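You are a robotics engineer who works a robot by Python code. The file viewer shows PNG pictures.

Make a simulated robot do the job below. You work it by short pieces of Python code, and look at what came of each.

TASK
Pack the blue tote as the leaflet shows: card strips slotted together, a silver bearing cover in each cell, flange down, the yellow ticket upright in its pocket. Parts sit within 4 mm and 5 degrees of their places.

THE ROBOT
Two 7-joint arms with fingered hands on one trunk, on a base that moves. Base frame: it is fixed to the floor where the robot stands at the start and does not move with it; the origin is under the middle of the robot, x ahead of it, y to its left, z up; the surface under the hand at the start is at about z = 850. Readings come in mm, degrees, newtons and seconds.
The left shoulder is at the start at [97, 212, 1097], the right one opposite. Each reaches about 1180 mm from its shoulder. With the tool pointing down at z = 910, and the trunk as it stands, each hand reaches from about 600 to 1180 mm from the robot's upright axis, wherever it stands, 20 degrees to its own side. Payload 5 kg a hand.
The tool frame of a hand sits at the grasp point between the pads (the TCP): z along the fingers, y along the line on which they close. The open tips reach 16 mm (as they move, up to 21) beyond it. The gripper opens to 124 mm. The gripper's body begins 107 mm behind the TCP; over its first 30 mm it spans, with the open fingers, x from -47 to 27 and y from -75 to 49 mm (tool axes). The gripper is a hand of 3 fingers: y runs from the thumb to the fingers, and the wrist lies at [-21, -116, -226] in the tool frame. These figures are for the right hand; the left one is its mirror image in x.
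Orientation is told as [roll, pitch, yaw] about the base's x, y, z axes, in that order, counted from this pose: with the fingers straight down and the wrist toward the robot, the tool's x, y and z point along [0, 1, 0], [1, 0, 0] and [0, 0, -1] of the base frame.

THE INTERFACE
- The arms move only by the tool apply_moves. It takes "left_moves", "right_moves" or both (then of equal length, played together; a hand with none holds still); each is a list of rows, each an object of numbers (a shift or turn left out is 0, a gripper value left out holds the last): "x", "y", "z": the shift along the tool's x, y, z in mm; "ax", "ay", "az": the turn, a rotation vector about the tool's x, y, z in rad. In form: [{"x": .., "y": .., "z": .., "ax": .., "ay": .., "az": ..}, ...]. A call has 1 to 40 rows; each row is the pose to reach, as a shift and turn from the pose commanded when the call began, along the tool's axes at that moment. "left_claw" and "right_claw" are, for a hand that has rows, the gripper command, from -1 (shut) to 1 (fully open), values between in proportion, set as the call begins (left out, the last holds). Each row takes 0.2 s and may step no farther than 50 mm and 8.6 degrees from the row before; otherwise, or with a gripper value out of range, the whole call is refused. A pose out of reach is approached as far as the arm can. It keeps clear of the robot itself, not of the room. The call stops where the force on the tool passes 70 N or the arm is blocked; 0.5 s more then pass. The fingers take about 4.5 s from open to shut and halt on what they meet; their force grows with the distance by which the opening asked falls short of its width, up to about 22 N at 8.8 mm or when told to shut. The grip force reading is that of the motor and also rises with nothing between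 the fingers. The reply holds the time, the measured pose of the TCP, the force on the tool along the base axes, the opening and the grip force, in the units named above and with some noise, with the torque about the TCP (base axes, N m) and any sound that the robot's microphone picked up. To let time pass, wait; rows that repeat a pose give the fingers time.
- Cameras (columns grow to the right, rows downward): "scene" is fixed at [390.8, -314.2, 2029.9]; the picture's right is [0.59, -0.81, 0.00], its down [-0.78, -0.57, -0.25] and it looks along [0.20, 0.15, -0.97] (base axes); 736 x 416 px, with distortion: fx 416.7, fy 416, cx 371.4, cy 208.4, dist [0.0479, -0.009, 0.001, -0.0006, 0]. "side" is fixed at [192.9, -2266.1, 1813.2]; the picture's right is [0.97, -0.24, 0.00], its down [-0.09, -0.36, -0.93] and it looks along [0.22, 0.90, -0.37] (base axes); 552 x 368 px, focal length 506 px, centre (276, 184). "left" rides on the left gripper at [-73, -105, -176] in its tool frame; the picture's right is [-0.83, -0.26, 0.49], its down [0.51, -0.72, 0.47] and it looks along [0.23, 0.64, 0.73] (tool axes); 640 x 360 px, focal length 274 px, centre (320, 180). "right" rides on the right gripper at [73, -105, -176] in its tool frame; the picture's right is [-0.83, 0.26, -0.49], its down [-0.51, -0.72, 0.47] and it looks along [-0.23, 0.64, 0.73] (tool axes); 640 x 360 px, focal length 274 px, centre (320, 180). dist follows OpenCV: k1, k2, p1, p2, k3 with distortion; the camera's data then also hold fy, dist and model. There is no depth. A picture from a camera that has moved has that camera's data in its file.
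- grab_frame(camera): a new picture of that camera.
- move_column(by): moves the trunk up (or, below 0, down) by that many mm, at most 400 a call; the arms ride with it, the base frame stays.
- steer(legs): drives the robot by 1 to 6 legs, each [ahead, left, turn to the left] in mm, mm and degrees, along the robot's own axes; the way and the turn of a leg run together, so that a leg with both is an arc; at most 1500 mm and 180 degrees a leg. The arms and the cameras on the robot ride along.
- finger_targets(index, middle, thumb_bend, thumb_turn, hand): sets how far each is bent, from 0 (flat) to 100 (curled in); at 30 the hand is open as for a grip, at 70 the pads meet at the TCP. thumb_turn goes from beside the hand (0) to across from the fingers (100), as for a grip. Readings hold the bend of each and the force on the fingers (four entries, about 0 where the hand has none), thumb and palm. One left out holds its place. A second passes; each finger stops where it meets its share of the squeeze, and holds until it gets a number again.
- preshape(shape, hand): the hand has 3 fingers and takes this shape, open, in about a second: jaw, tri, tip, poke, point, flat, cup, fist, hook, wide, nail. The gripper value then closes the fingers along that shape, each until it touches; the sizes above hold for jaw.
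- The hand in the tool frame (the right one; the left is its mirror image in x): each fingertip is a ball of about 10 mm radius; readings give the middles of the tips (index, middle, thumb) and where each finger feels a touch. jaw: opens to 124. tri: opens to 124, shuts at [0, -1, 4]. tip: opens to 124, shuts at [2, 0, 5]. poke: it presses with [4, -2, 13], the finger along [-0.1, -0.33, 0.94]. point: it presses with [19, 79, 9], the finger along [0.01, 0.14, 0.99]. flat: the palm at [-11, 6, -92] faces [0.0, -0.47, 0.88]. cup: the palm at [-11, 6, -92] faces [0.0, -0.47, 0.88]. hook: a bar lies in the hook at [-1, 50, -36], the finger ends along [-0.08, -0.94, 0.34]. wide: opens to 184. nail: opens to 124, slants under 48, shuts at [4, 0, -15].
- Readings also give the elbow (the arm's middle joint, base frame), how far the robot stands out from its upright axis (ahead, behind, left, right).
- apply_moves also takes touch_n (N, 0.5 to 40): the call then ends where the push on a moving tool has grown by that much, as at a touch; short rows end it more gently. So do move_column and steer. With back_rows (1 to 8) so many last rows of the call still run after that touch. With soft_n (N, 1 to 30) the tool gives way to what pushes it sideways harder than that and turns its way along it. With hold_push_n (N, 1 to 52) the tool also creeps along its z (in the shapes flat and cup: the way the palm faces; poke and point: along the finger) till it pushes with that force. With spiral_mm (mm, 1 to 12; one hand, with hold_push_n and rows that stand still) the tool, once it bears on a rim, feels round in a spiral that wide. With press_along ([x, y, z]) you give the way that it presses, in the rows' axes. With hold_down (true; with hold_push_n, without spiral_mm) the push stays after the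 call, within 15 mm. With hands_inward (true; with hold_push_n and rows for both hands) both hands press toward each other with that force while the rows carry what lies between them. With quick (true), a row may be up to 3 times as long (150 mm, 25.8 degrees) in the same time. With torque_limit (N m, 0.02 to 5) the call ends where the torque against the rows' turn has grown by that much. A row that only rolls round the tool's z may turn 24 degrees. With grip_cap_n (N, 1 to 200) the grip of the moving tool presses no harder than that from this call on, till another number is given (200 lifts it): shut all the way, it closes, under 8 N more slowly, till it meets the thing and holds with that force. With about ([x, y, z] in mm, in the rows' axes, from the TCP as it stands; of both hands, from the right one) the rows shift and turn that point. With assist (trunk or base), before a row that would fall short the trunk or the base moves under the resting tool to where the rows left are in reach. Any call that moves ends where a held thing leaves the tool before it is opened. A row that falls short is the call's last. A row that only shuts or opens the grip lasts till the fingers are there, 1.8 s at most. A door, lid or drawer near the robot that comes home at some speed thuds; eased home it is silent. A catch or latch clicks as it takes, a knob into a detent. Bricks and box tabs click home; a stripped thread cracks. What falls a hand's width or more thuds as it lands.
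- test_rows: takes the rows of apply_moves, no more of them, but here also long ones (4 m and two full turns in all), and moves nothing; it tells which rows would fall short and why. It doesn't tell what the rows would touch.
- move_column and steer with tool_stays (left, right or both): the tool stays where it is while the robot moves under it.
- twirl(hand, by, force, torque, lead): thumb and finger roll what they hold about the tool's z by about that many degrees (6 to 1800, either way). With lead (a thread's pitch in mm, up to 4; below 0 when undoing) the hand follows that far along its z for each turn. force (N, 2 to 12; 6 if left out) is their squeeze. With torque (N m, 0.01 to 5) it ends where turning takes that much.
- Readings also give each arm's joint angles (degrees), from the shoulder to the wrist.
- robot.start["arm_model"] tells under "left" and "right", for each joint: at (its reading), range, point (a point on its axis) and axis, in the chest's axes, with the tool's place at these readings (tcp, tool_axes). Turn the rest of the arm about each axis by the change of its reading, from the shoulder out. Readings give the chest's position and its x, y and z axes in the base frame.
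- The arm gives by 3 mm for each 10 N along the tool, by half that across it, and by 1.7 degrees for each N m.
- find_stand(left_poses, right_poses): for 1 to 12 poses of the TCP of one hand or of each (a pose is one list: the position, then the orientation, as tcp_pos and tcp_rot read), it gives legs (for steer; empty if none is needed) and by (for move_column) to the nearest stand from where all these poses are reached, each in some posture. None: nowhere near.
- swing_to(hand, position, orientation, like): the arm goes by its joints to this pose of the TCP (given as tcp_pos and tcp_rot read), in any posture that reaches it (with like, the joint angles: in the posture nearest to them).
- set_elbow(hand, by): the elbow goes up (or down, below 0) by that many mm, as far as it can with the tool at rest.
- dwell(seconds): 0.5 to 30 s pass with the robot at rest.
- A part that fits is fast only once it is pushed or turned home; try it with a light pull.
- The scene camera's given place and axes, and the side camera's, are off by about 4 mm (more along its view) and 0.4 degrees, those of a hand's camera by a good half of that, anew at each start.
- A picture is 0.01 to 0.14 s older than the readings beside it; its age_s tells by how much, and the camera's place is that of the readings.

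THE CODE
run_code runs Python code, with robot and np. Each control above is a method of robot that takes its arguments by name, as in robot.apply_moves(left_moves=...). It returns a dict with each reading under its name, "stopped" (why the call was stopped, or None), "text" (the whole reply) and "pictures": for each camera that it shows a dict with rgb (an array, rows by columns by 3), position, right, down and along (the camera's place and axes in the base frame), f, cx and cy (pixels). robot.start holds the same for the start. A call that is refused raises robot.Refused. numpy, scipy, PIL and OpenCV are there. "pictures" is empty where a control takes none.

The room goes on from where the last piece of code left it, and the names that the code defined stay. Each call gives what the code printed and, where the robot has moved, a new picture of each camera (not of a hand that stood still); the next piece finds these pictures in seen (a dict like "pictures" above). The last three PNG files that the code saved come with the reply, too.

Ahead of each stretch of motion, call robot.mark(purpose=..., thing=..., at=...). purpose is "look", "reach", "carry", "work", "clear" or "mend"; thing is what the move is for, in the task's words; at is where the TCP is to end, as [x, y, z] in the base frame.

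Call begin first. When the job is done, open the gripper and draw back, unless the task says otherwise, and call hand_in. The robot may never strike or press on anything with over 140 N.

Request:
begin()

```text
The code runs in /workdir/runs/start0.
time: 0.0
left_tcp_pos: [708.6, 90.9, 1128.1]
left_tcp_rot: [0.0, -0.1, 0.1]
left_wrist_force: [-0.5, -0.5, 0.8]
left_ft_torque: [-0.01, 0.01, 0.0]
left_grip_width: 123.4
left_gripper_force: 0.0
left_shape: jaw
left_bend: [30.0, 30.0, 30.0, 97.0]
left_finger forces: [0.1, 0.0, 0.0, 0.1, 0.0, 0.0]
left_fingertips: [[-9.1, 71.3, 4.8], [15.8, 72.2, 5.3], [-0.5, -72.1, 1.5]]
left_joint angles: [119.7, 33.0, -47.8, 113.2, 61.0, -115.2, 60.2]
left_elbow: [512.5, 451.6, 1079.7]
right_tcp_pos: [534.4, -417.3, 1079.2]
right_tcp_rot: [0.0, -0.1, 0.0]
right_wrist_force: [-0.3, -0.2, 0.5]
right_ft_torque: [0.0, 0.01, 0.0]
right_grip_width: 124.0
right_gripper_force: 0.2
right_shape: jaw
right_bend: [30.0, 30.0, 30.0, 97.0]
right_finger forces: [0.0, 0.1, 0.0, 0.0, 0.1, 0.0]
right_fingertips: [[9.1, 71.2, 3.6], [-16.0, 72.4, 5.0], [0.0, -71.9, 2.5]]
right_joint angles: [33.7, 86.6, 36.3, 131.3, 86.3, -89.7, 39.3]
right_elbow: [124.2, -690.9, 1089.4]
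trunk travel left (down, up): [-286.0, 277.0]
robot x, y, heading: [1.4, 2.1, -0.2]
stands out: [804.0, 296.0, 542.0, 774.0]
chest position: [79.7, 0.8, 1109.6]
chest axes: [[0.8129, 0.0, -0.5824], [0.0, 1.0, 0.0], [0.5824, 0.0, 0.8129]]
at 0 s; pictures: scene, right, left, side
```

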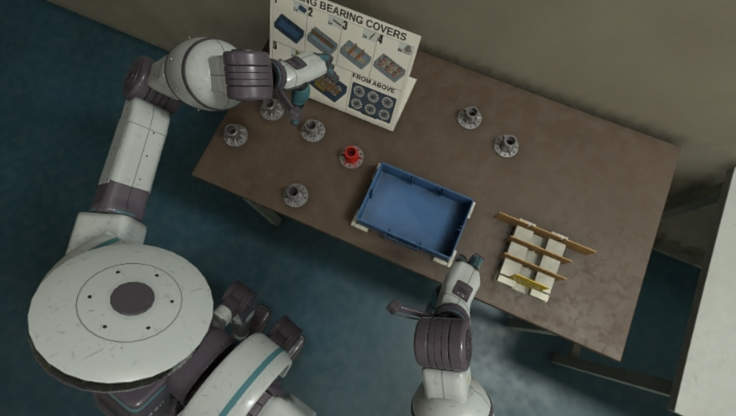

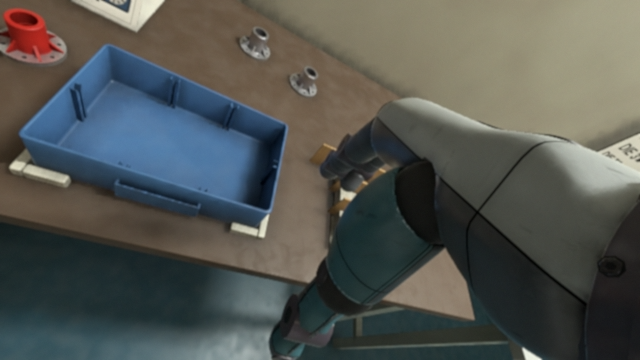

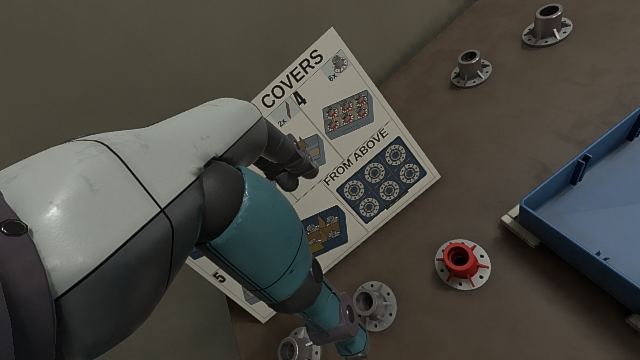

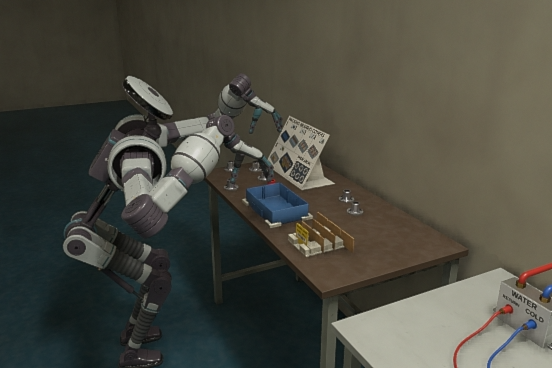

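```python
from PIL import Image
import cv2, json
S=robot.start
print(S.keys())
P=S['pictures']
for k,v in P.items():
    print(k,{a:(b if a!='rgb' else b.shape) for a,b in v.items()})
print(S['arm_model'])
def crop(p,box,s,name):
    im=Image.fromarray(p['rgb'] if isinstance(p,dict) else p).crop(box)
    im=im.resize((int(im.width*s),int(im.height*s)),Image.BICUBIC); im.save(name)
crop(P['scene'],(255,0,435,140),7,'a.png')
crop(P['scene'],(335,140,615,320),5,'b.png')
crop(P['left'],(220,20,450,260),5,'c.png')
```

```text
dict_keys(['stopped', 'text', 'time', 'left_tcp_pos', 'left_tcp_rot', 'left_wrist_force', 'left_ft_torque', 'left_grip_width', 'left_gripper_force', 'left_shape', 'left_bend', 'left_finger forces', 'left_fingertips', 'left_joint angles', 'left_elbow', 'right_tcp_pos', 'right_tcp_rot', 'right_wrist_force', 'right_ft_torque', 'right_grip_width', 'right_gripper_force', 'right_shape', 'right_bend', 'right_finger forces', 'right_fingertips', 'right_joint angles', 'right_elbow', 'trunk travel left (down, up)', 'robot x, y, heading', 'stands out', 'chest position', 'chest axes', 'pictures', 'arm_model'])
scene {'position': array([ 390.8, -314.2, 2029.9]), 'right': array([ 0.5871, -0.8095,  0.    ]), 'down': array([-0.7844, -0.5689, -0.2471]), 'along': array([ 0.2   ,  0.1451, -0.969 ]), 'f': 416.7, 'cx': 371.4, 'cy': 208.4, 'fy': 416.0, 'dist': array([ 0.0479, -0.009 ,  0.001 , -0.0006,  0.    ]), 'model': 'radial', 'age_s': 0.084, 'rgb': (416, 736, 3)}
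right {'position': array([ 429.4, -345.2, 1254.5]), 'right': array([ 0.2635, -0.8303,  0.4912]), 'down': array([-0.7221, -0.5074, -0.4703]), 'along': array([ 0.6396, -0.2308, -0.7333]), 'f': 273.6, 'cx': 320.0, 'cy': 180.0, 'age_s': 0.044, 'rgb': (360, 640, 3)}
left {'position': array([ 603.4,   16.7, 1302.2]), 'right': array([-0.2615, -0.8301, -0.4927]), 'down': array([-0.7207,  0.5074, -0.4724]), 'along': array([ 0.6421,  0.2315, -0.7308]), 'f': 273.6, 'cx': 320.0, 'cy': 180.0, 'age_s': 0.044, 'rgb': (360, 640, 3)}
side {'position': array([  192.9, -2266.1,  1813.2]), 'right': array([ 0.9719, -0.2352,  0.    ]), 'down': array([-0.0871, -0.3598, -0.929 ]), 'along': array([ 0.2185,  0.9029, -0.3702]), 'f': 505.5, 'cx': 276.0, 'cy': 184.0, 'age_s': 0.081, 'rgb': (368, 552, 3)}
{'left': {'at': [119.71, 33.0, -47.76, 113.19, 60.98, -115.17, 60.17], 'range': [[-66.0, 170.0], [-23.0, 147.0], [-147.0, 147.0], [2.0, 144.0], [-164.0, 164.0], [-115.0, 115.0], [-172.0, 172.0]], 'point': [[20.0, 127.9, 0.0], [20.0, 211.7, 0.0], [124.5, 289.9, 59.7], [369.1, 450.0, 227.0], [355.0, 348.2, 330.5], [273.6, 112.4, 497.7], [326.1, 112.4, 481.2]], 'axis': [[0.0, -1.0, 0.0], [-0.4957, 0.0, 0.8685], [-0.7284, -0.5446, -0.4157], [0.6849, -0.5638, -0.4615], [0.2712, 0.7852, -0.5567], [-0.2591, -0.4975, -0.8279], [-0.9543, -0.0001, 0.2988]], 'slides': [False, False, False, False, False, False, False], 'tcp': [499.0, 91.1, 381.8], 'tool_axes': [[-0.0001, 1.0, -0.0001], [0.8129, 0.0001, 0.5823], [0.5823, 0.0, -0.8129]]}, 'right': {'at': [33.74, 86.62, 36.28, 131.33, 86.28, -89.74, 39.26], 'range': [[-66.0, 170.0], [-23.0, 147.0], [-147.0, 147.0], [2.0, 144.0], [-164.0, 164.0], [-115.0, 115.0], [-172.0, 172.0]], 'point': [[20.0, -128.0, 0.0], [20.0, -211.7, 0.0], [24.7, -355.0, -7.1], [48.0, -690.6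, 10.2], [90.2, -628.9, 135.4], [160.9, -438.8, 356.9], [213.4, -438.8, 340.4]], 'axis': [[0.0, -1.0, 0.0], [-0.8315, 0.0, -0.5555], [0.0328, -0.9983, -0.0491], [-0.939, -0.0476, 0.3405], [0.2354, 0.633, 0.7375], [0.1892, -0.7742, 0.604], [0.9544, 0.0003, -0.2986]], 'slides': [False, False, False, False, False, False, False], 'tcp': [386.4, -417.4, 241.0], 'tool_axes': [[-0.0003, 1.0, -0.0001], [0.8128, 0.0004, 0.5825], [0.5825, 0.0001, -0.8128]]}}
at 0 s; pictures: a.png, b.png, c.png
```

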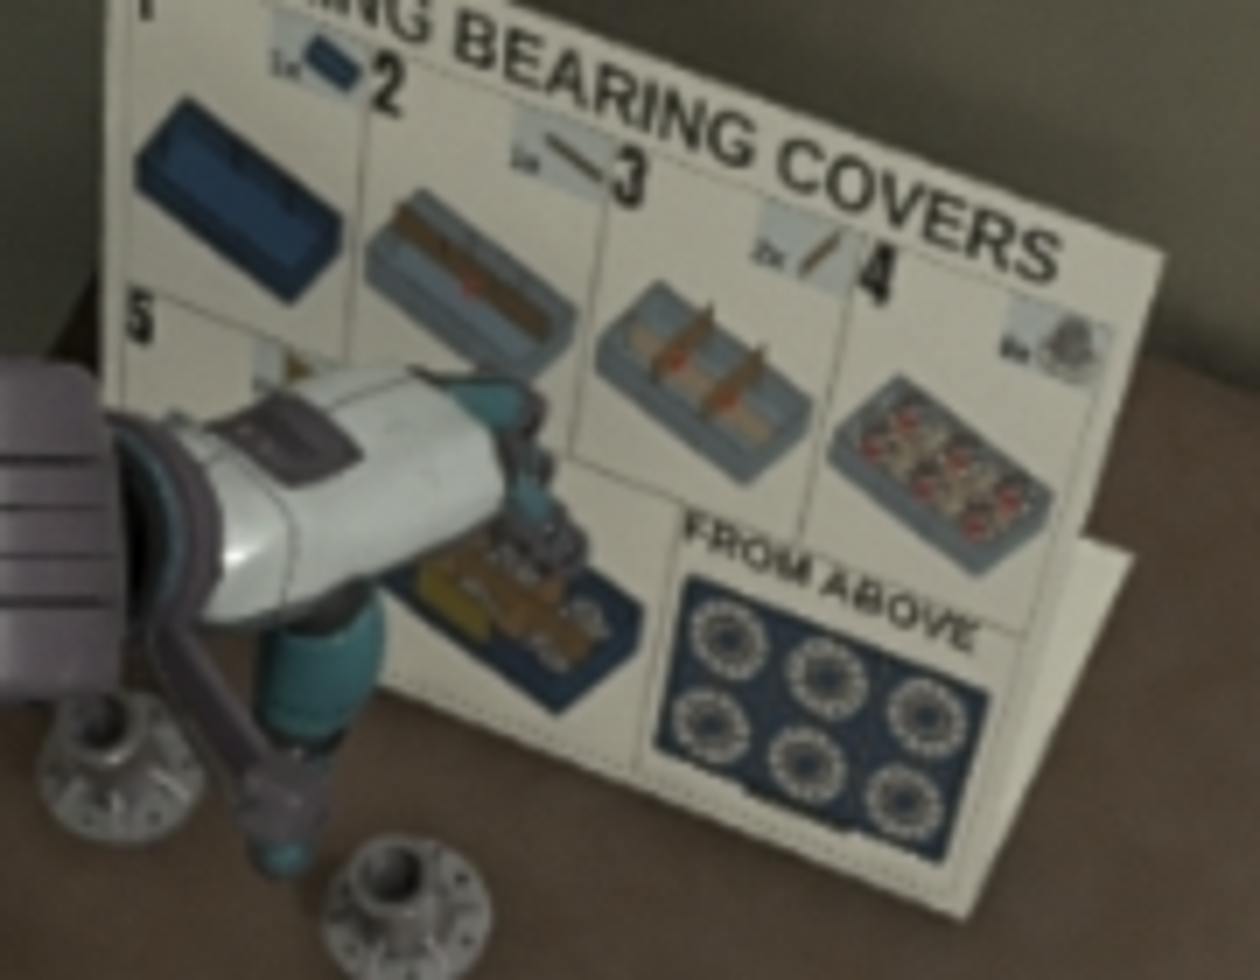

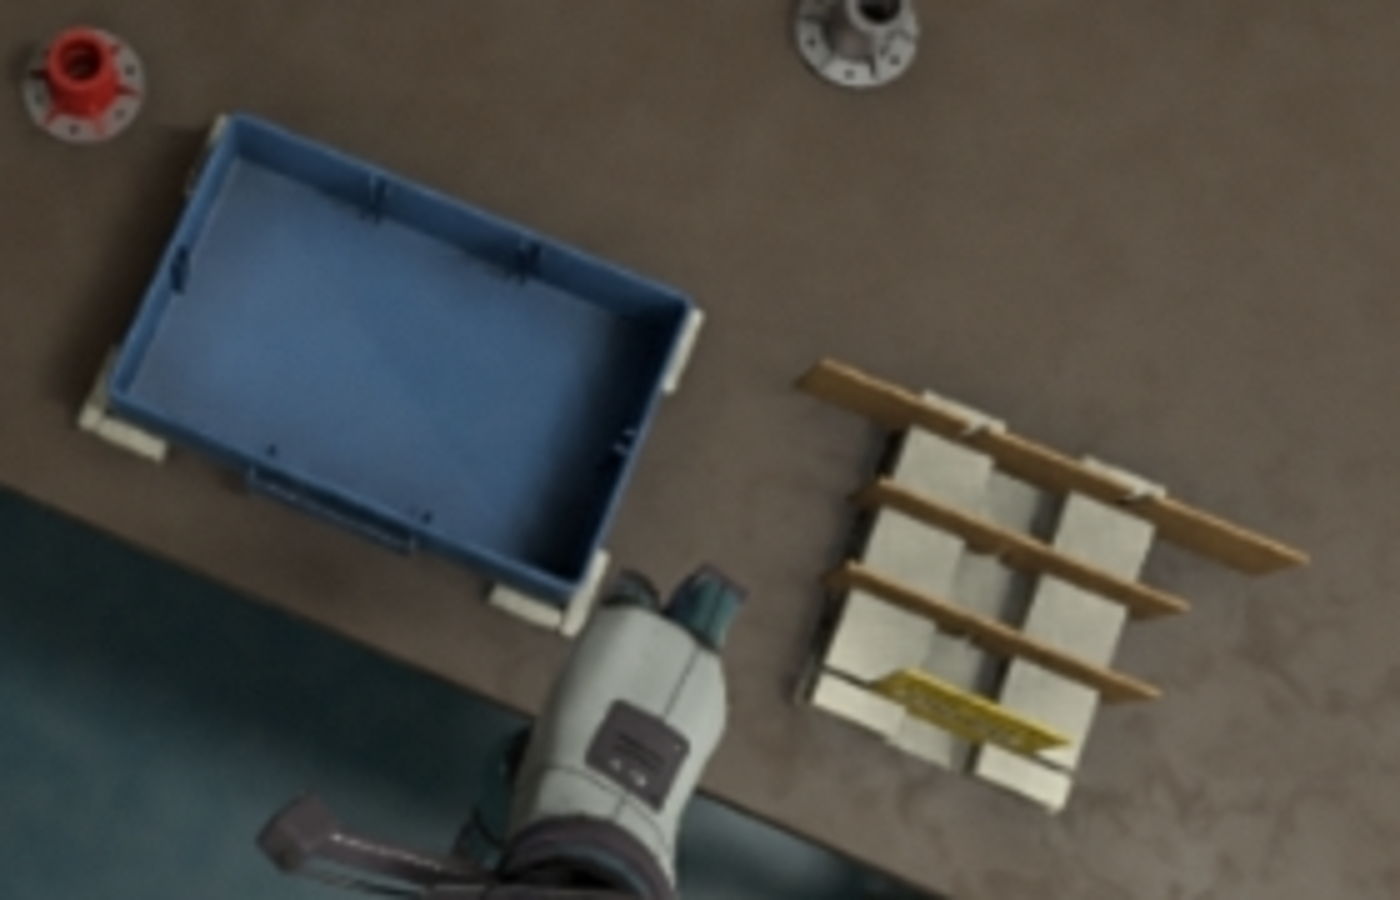

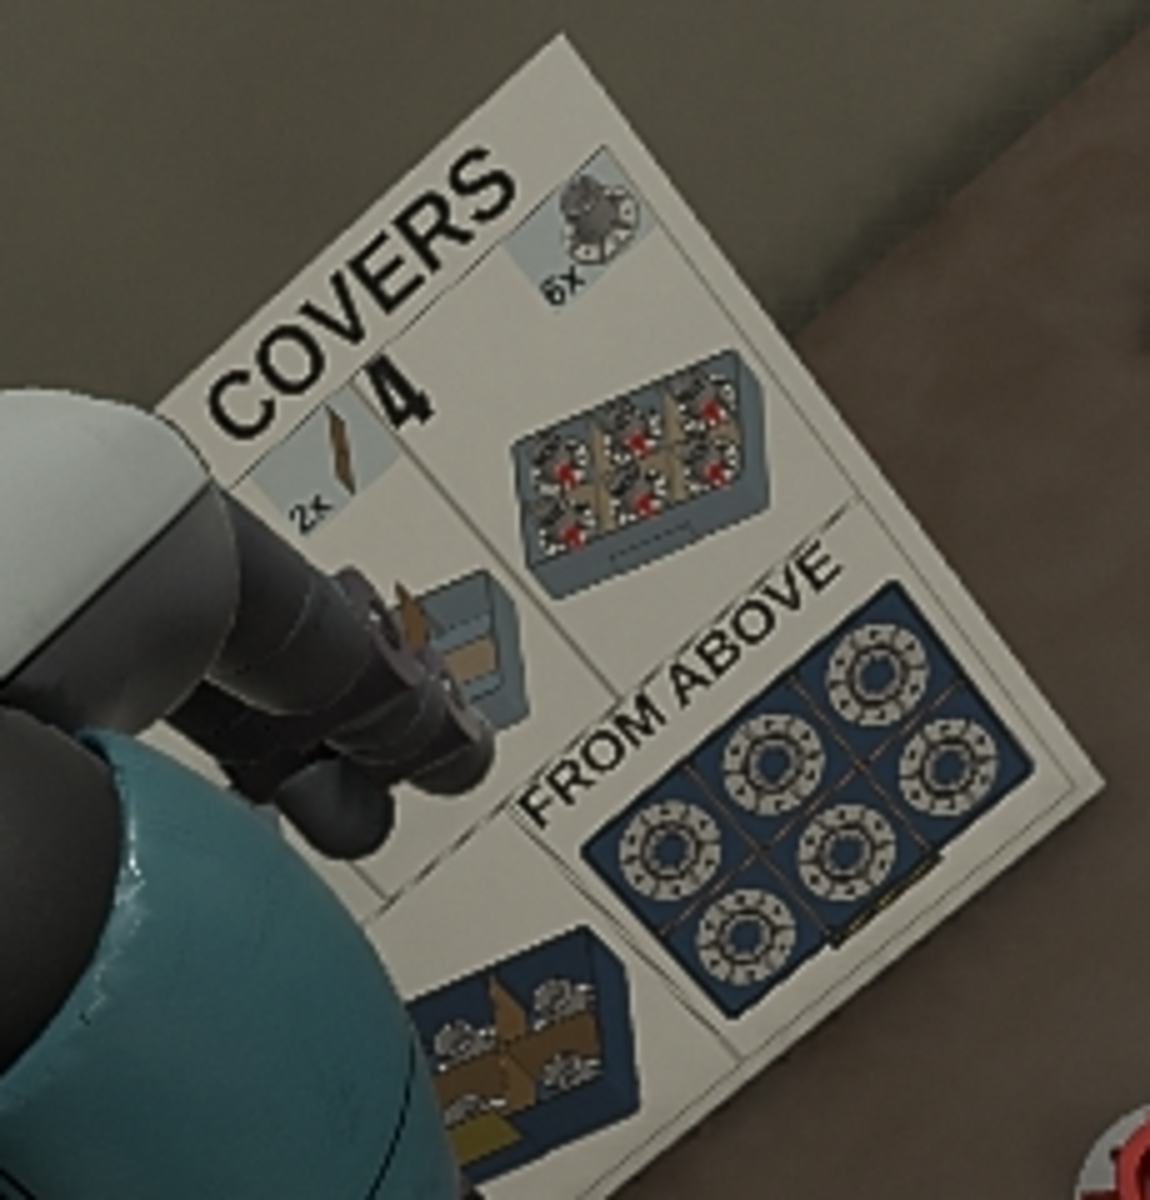

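```python
from scipy.spatial.transform import Rotation as Rot
from scipy.optimize import least_squares
from PIL import ImageDraw
np.set_printoptions(precision=1,suppress=True,linewidth=160)
def avg(cam,n=8):
    ps=[robot.grab_frame(camera=cam)['pictures'][cam] for i in range(n)]
    p=dict(ps[-1]); p['rgb']=np.clip(np.mean([q['rgb'].astype(float) for q in ps],0)+.5,0,255).astype(np.uint8)
    for k in ('position','right','down','along'): p[k]=np.mean([q[k] for q in ps],0)
    return p
def Kd(p):
    K=np.array([[p['f'],0,p['cx']],[0,p.get('fy',p['f']),p['cy']],[0,0,1.]])
    return K,np.array(p.get('dist',np.zeros(5)),float)
def Rc(p): return np.array([p['right'],p['down'],p['along']],float)
def proj(p,X):
    X=np.atleast_2d(np.array(X,float)); c=(X-p['position'])@Rc(p).T
    K,d=Kd(p)
    return cv2.projectPoints(c,np.zeros(3),np.zeros(3),K,d)[0][:,0,:]
def ray(p,uv):
    K,d=Kd(p); n=cv2.undistortPoints(np.array([[uv]],float),K,d)[0,0]
    r=Rc(p).T@np.array([n[0],n[1],1]); return r/np.linalg.norm(r)
def onz(p,uv,z):
    r=ray(p,uv); return p['position']+r*(z-p['position'][2])/r[2]
def tri(*obs):
    A=np.zeros((3,3));b=np.zeros(3)
    for p,uv in obs:
        r=ray(p,uv);M=np.eye(3)-np.outer(r,r);A+=M;b+=M@p['position']
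    X=np.linalg.solve(A,b)
    return X,[np.round(proj(p,X)[0]-uv,1) for p,uv in obs]
def crop(p,box,s,name,gain=1.0,lines=None,pts=None,grid=0):
    a=p['rgb'] if isinstance(p,dict) else p
    a=np.clip(255*(a/255.*gain),0,255).astype(np.uint8)
    im=Image.fromarray(a).crop(box)
    im=im.resize((int(im.width*s),int(im.height*s)),Image.BICUBIC)
    d=ImageDraw.Draw(im)
    f=lambda uv:((uv[0]-box[0])*s,(uv[1]-box[1])*s)
    if grid:
        for u in range((box[0]//grid+1)*grid,box[2],grid):
            d.line([f((u,box[1])),(f((u,0))[0],8)],fill=(255,255,0)); d.text((f((u,0))[0]+2,8),str(u),fill=(255,255,0))
        for v in range((box[1]//grid+1)*grid,box[3],grid):
            d.line([f((box[0],v)),(8,f((0,v))[1])],fill=(255,255,0)); d.text((10,f((0,v))[1]-4),str(v),fill=(255,255,0))
    for L in (lines or []):
        uv=proj(p,L); d.line([f(q) for q in uv],fill=(0,255,0),width=1)
    if pts is not None:
        for q in proj(p,pts):
            x,y=f(q); d.ellipse([x-2,y-2,x+2,y+2],outline=(255,0,0))
    im.save(name)
A0={c:avg(c,12) for c in ('scene','side','left','right')}
crop(A0['scene'],(340,150,490,275),9,'a.png',1.5,grid=10)
crop(A0['scene'],(485,200,605,310),10,'b.png',1.4,grid=10)
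crop(A0['right'],(0,30,340,250),4.5,'c.png',1.2,grid=20)
print(robot.grab_frame(camera='side')['text'])
```

```text
taken
at 0 s; pictures: a.png, b.png, c.png
```

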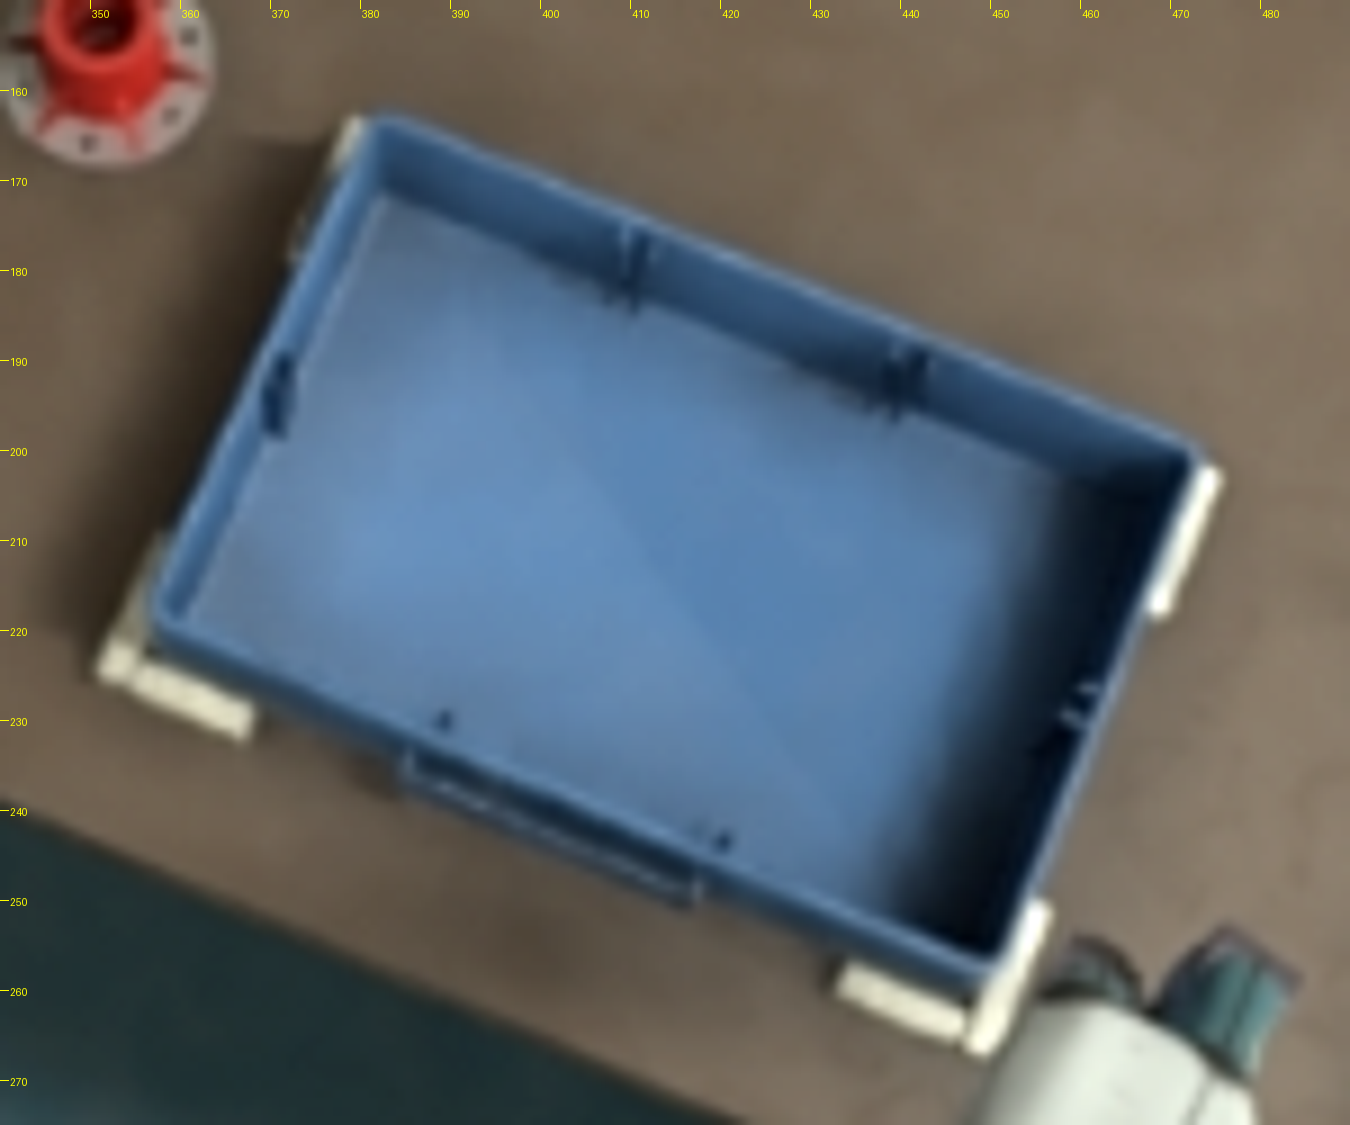

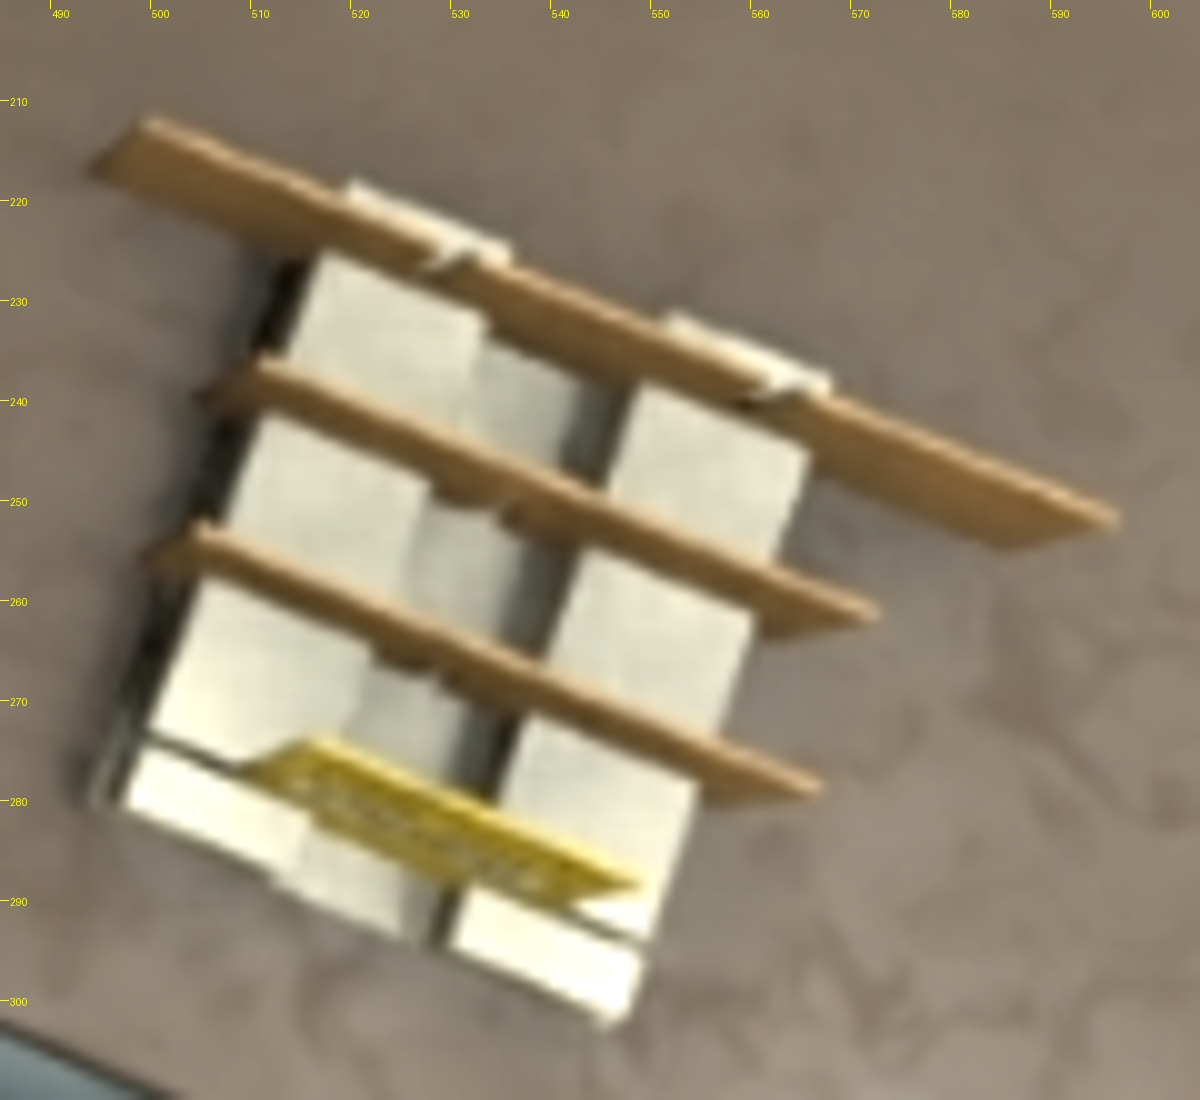

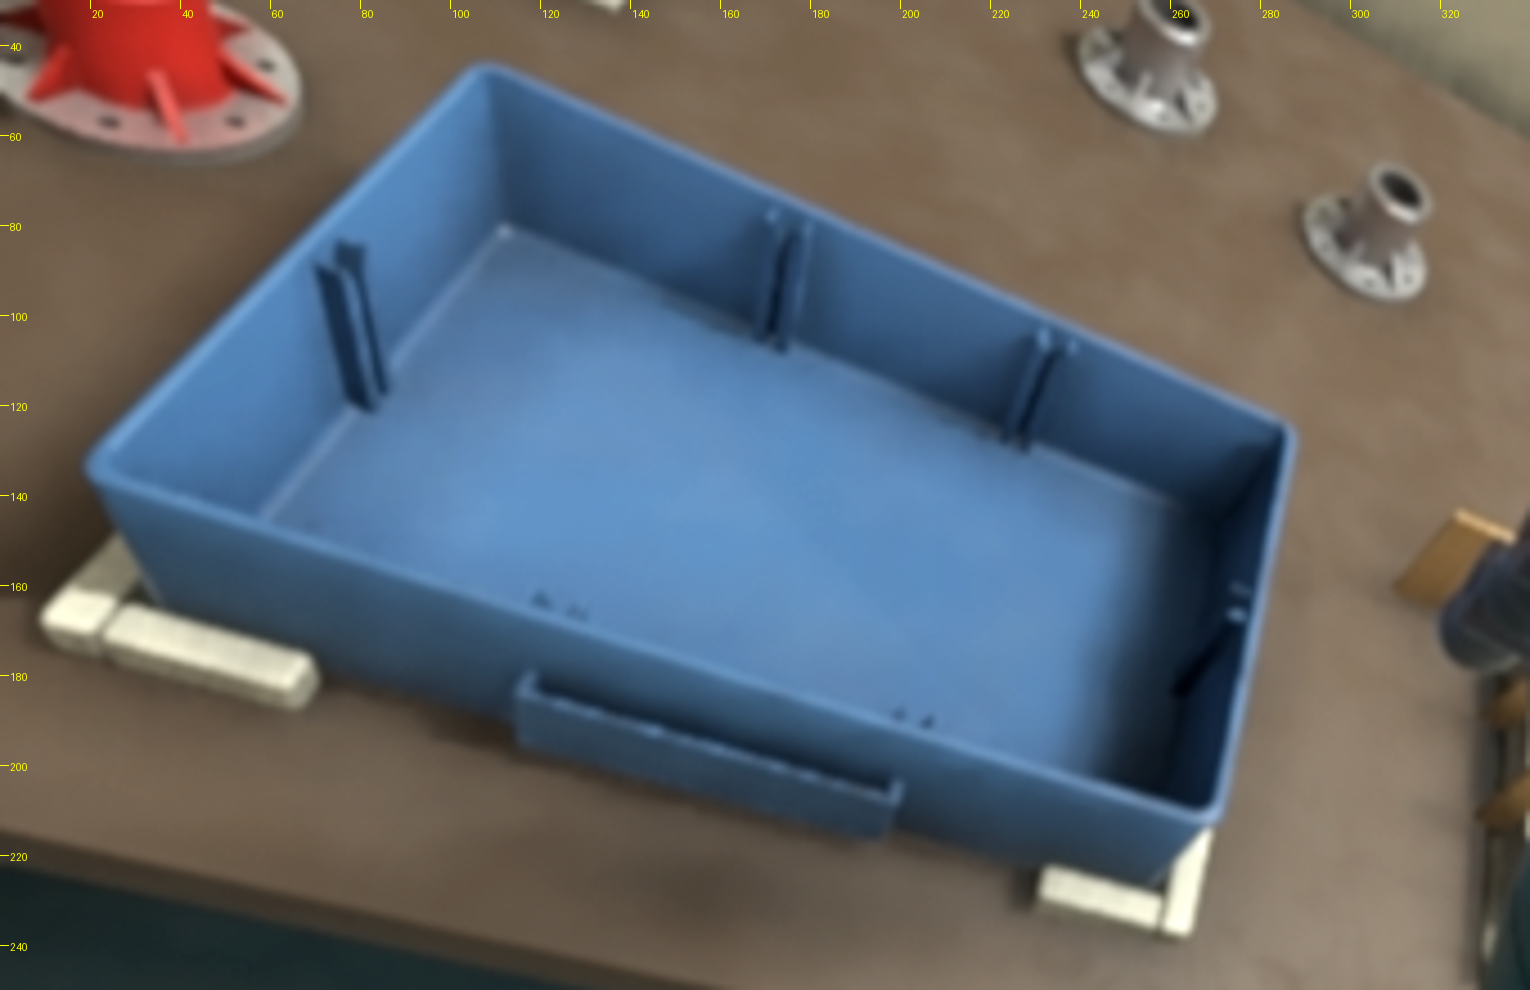

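```python
crop(A0['side'],(235,170,375,270),10,'a.png',1.4,grid=10)
crop(A0['left'],(420,0,640,360),3.5,'b.png',1.6,grid=20)
crop(A0['side'],(205,105,345,205),10,'c.png',1.4,grid=10)
```

```text
at 0 s; pictures: a.png, b.png, c.png
```

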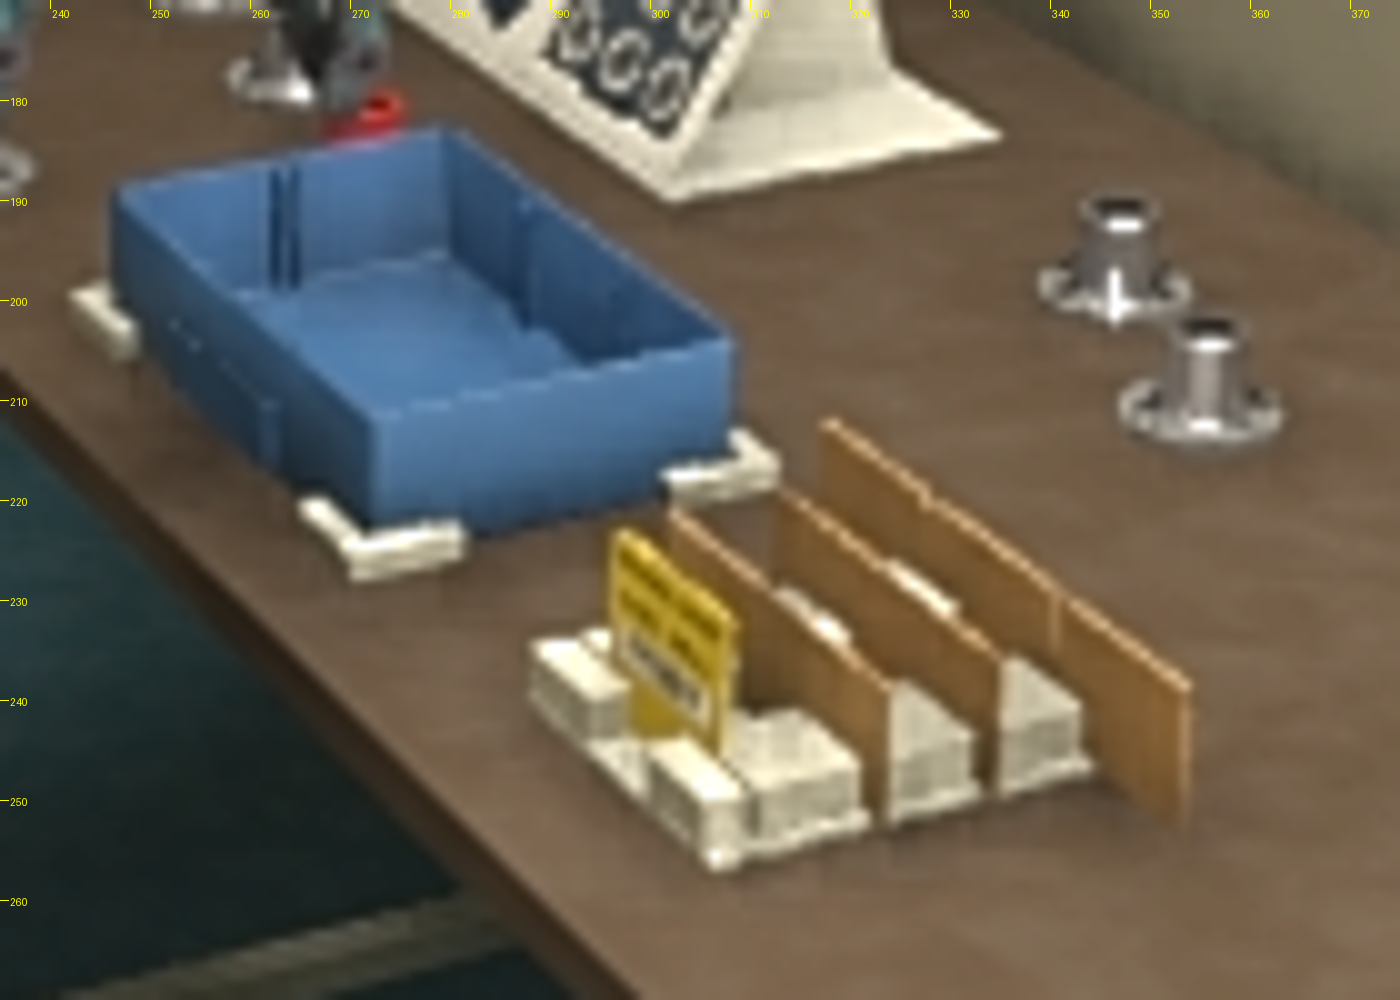

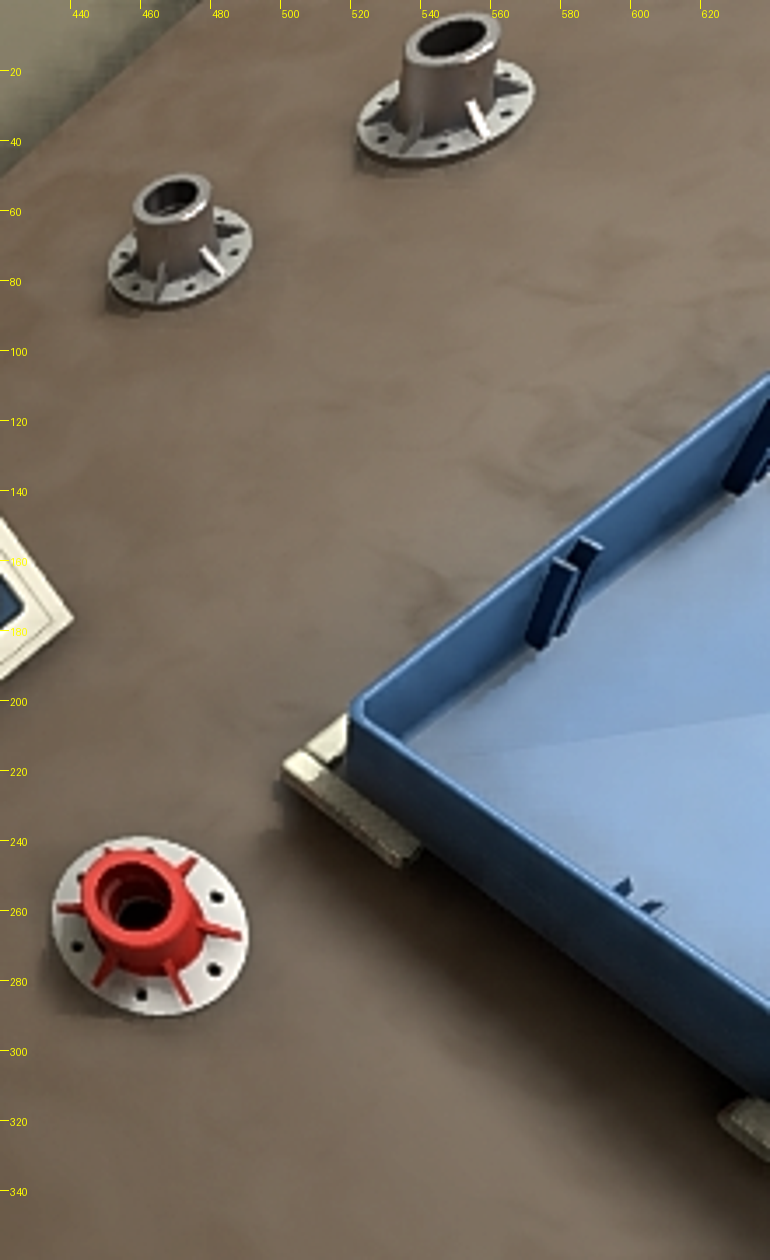

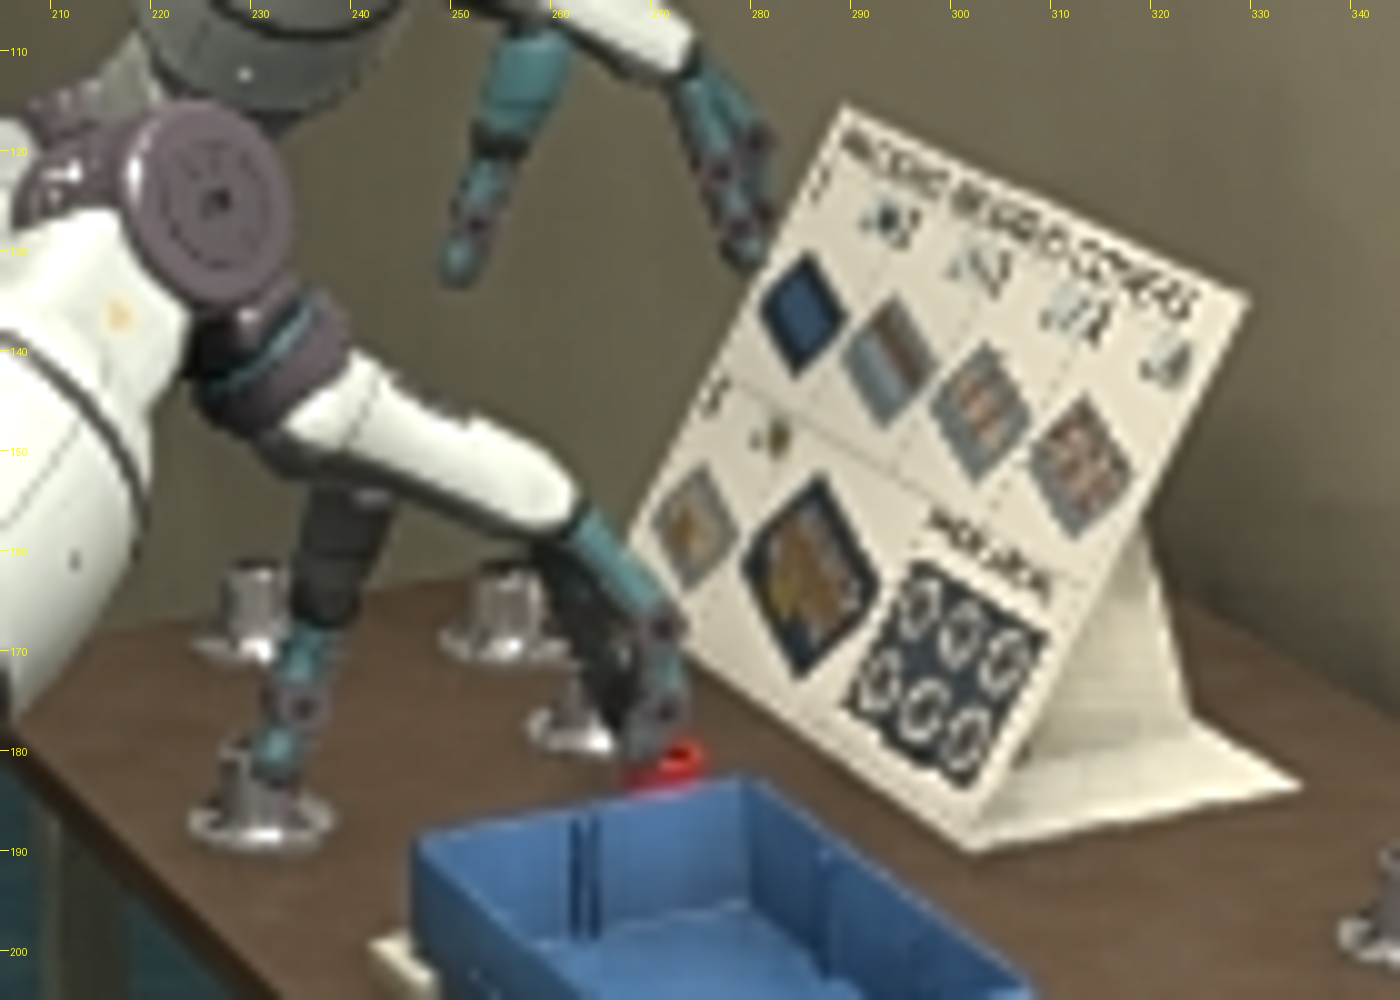

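```python
sc,sd,l0,r0=A0['scene'],A0['side'],A0['left'],A0['right']
OBS={
'FL':{'scene':(382.0,163.3),'right':(107.8,44.7),'side':(279.3,182.8),'left':(522,202.3)},
'FR':{'scene':(473.3,200.6),'right':(287.1,125.1),'side':(308.2,204.0)},
'NR':{'scene':(450.2,257.9),'right':(270,212.2),'side':(272.3,211.7)},
'NL':{'scene':(357.0,218.9),'right':(20.7,133.8),'side':(246.5,188.8)},
'LongL':{'scene':(499.3,212.0),'right':(323.8,144.0),'side':(317.6,212.0)},
'LongR':{'scene':(596.8,251.9),'side':(353.8,238.9)},
'S1L':{'scene':(510.8,236.0),'side':(312.6,219.0)},
'S1R':{'scene':(572.8,261.3),'side':(334.8,236.3)},
'S2L':{'scene':(504.5,252.8),'side':(302.2,220.8)},
'S2R':{'scene':(567.5,278.8),'side':(323.8,239.0)},
'TkL':{'scene':(515.5,273.8),'side':(297.0,223.0)},
'TkR':{'scene':(549.5,287.9),'side':(308.5,232.2)},
'c5':{'scene':(471,113),'right':(260.5,33.5),'side':(346.8,191.0),'left':(469,56.3)},
'c6':{'scene':(510.3,141.6),'right':(311,72.5),'side':(355.6,203.0),'left':(549,10.8)},
'red':{'scene':(351.2,152.3),'side':(272.5,180.5),'left':(458.3,256.3)},
'leafBR':{'scene':(392.7,131.2),'side':(302,190),'left':(441,176.5),'right':(137,32)},
'leafTR':{'scene':(421.4,36.2),'side':(330,134.5),'left':(332.4,26.4)},
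}
for k,o in OBS.items():
    print(k,*tri(*[(A0[c],np.array(uv)) for c,uv in o.items()]))
crop(sc,(215,90,370,215),8,'a.png',1.6,grid=10)
crop(sc,(445,95,535,170),12,'b.png',1.6,grid=10)
crop(l0,(260,260,420,360),8,'c.png',1.8,grid=10)
```

```text
FL [734.7 -95.3 925.2] [array([-1.8,  2. ]), array([ 3.8, -3.6]), array([0.1, 0.5]), array([-1.7, -0.5])]
FR [ 797.4 -360.   921.8] [array([-1.6,  0.9]), array([ 2.2, -2.8]), array([0. , 0.8])]
NR [ 628.2 -397.6  921.7] [array([-0.9,  1.3]), array([ 1.7, -4. ]), array([-0.2,  0.5])]
NL [ 567.  -134.   926.5] [array([-1.2,  1.2]), array([ 5.7, -4.9]), array([-0.3,  0.4])]
LongL [ 814.8 -435.9  915.8] [array([-1.2,  0.8]), array([ 1.7, -2.7]), array([-0.1,  0.8])]
LongR [ 872.4 -699.4  921.7] [array([-0.2,  0.2]), array([ 0.2, -0.1])]
S1L [ 776.1 -496.1  920.4] [array([-0.5,  0.5]), array([ 0.4, -0.1])]
S1R [ 812.4 -661.2  921.2] [array([-0.6,  0.6]), array([ 0.5, -0.2])]
S2L [ 727.9 -506.2  922. ] [array([-0.2,  0.2]), array([ 0.1, -0. ])]
S2R [ 764.5 -672.5  921.2] [array([-0.5,  0.5]), array([ 0.4, -0.2])]
TkL [ 692.4 -554.2  939.2] [array([-0.2,  0.2]), array([ 0.2, -0. ])]
TkR [ 712.5 -641.5  940.1] [array([-0.2,  0.2]), array([ 0.1, -0. ])]
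c5 [1029.8 -211.7  898.6] [array([-0.9,  1. ]), array([ 2.7, -2.2]), array([-0.6,  1. ]), array([-2.1,  0.4])]
c6 [1018.9 -351.   898.3] [array([-1.7,  0.8]), array([ 2.7, -1.7]), array([-0.4,  1. ]), array([-2. , -0.2])]
red [720.7  -0.4 904. ] [array([-0.7,  1. ]), array([-0.5,  0.2]), array([-2.6, -4.6])]
leafBR [860.5 -48.4 856.2] [array([-1.4,  1.9]), array([-0.3,  0.7]), array([-2.2, -0.9]), array([ 3. , -2.5])]
leafTR [1007.9  -17.8 1120. ] [array([-1. ,  1.2]), array([-0. ,  1.1]), array([-3.4, -4.9])]
at 0 s; pictures: a.png, b.png, c.png
```

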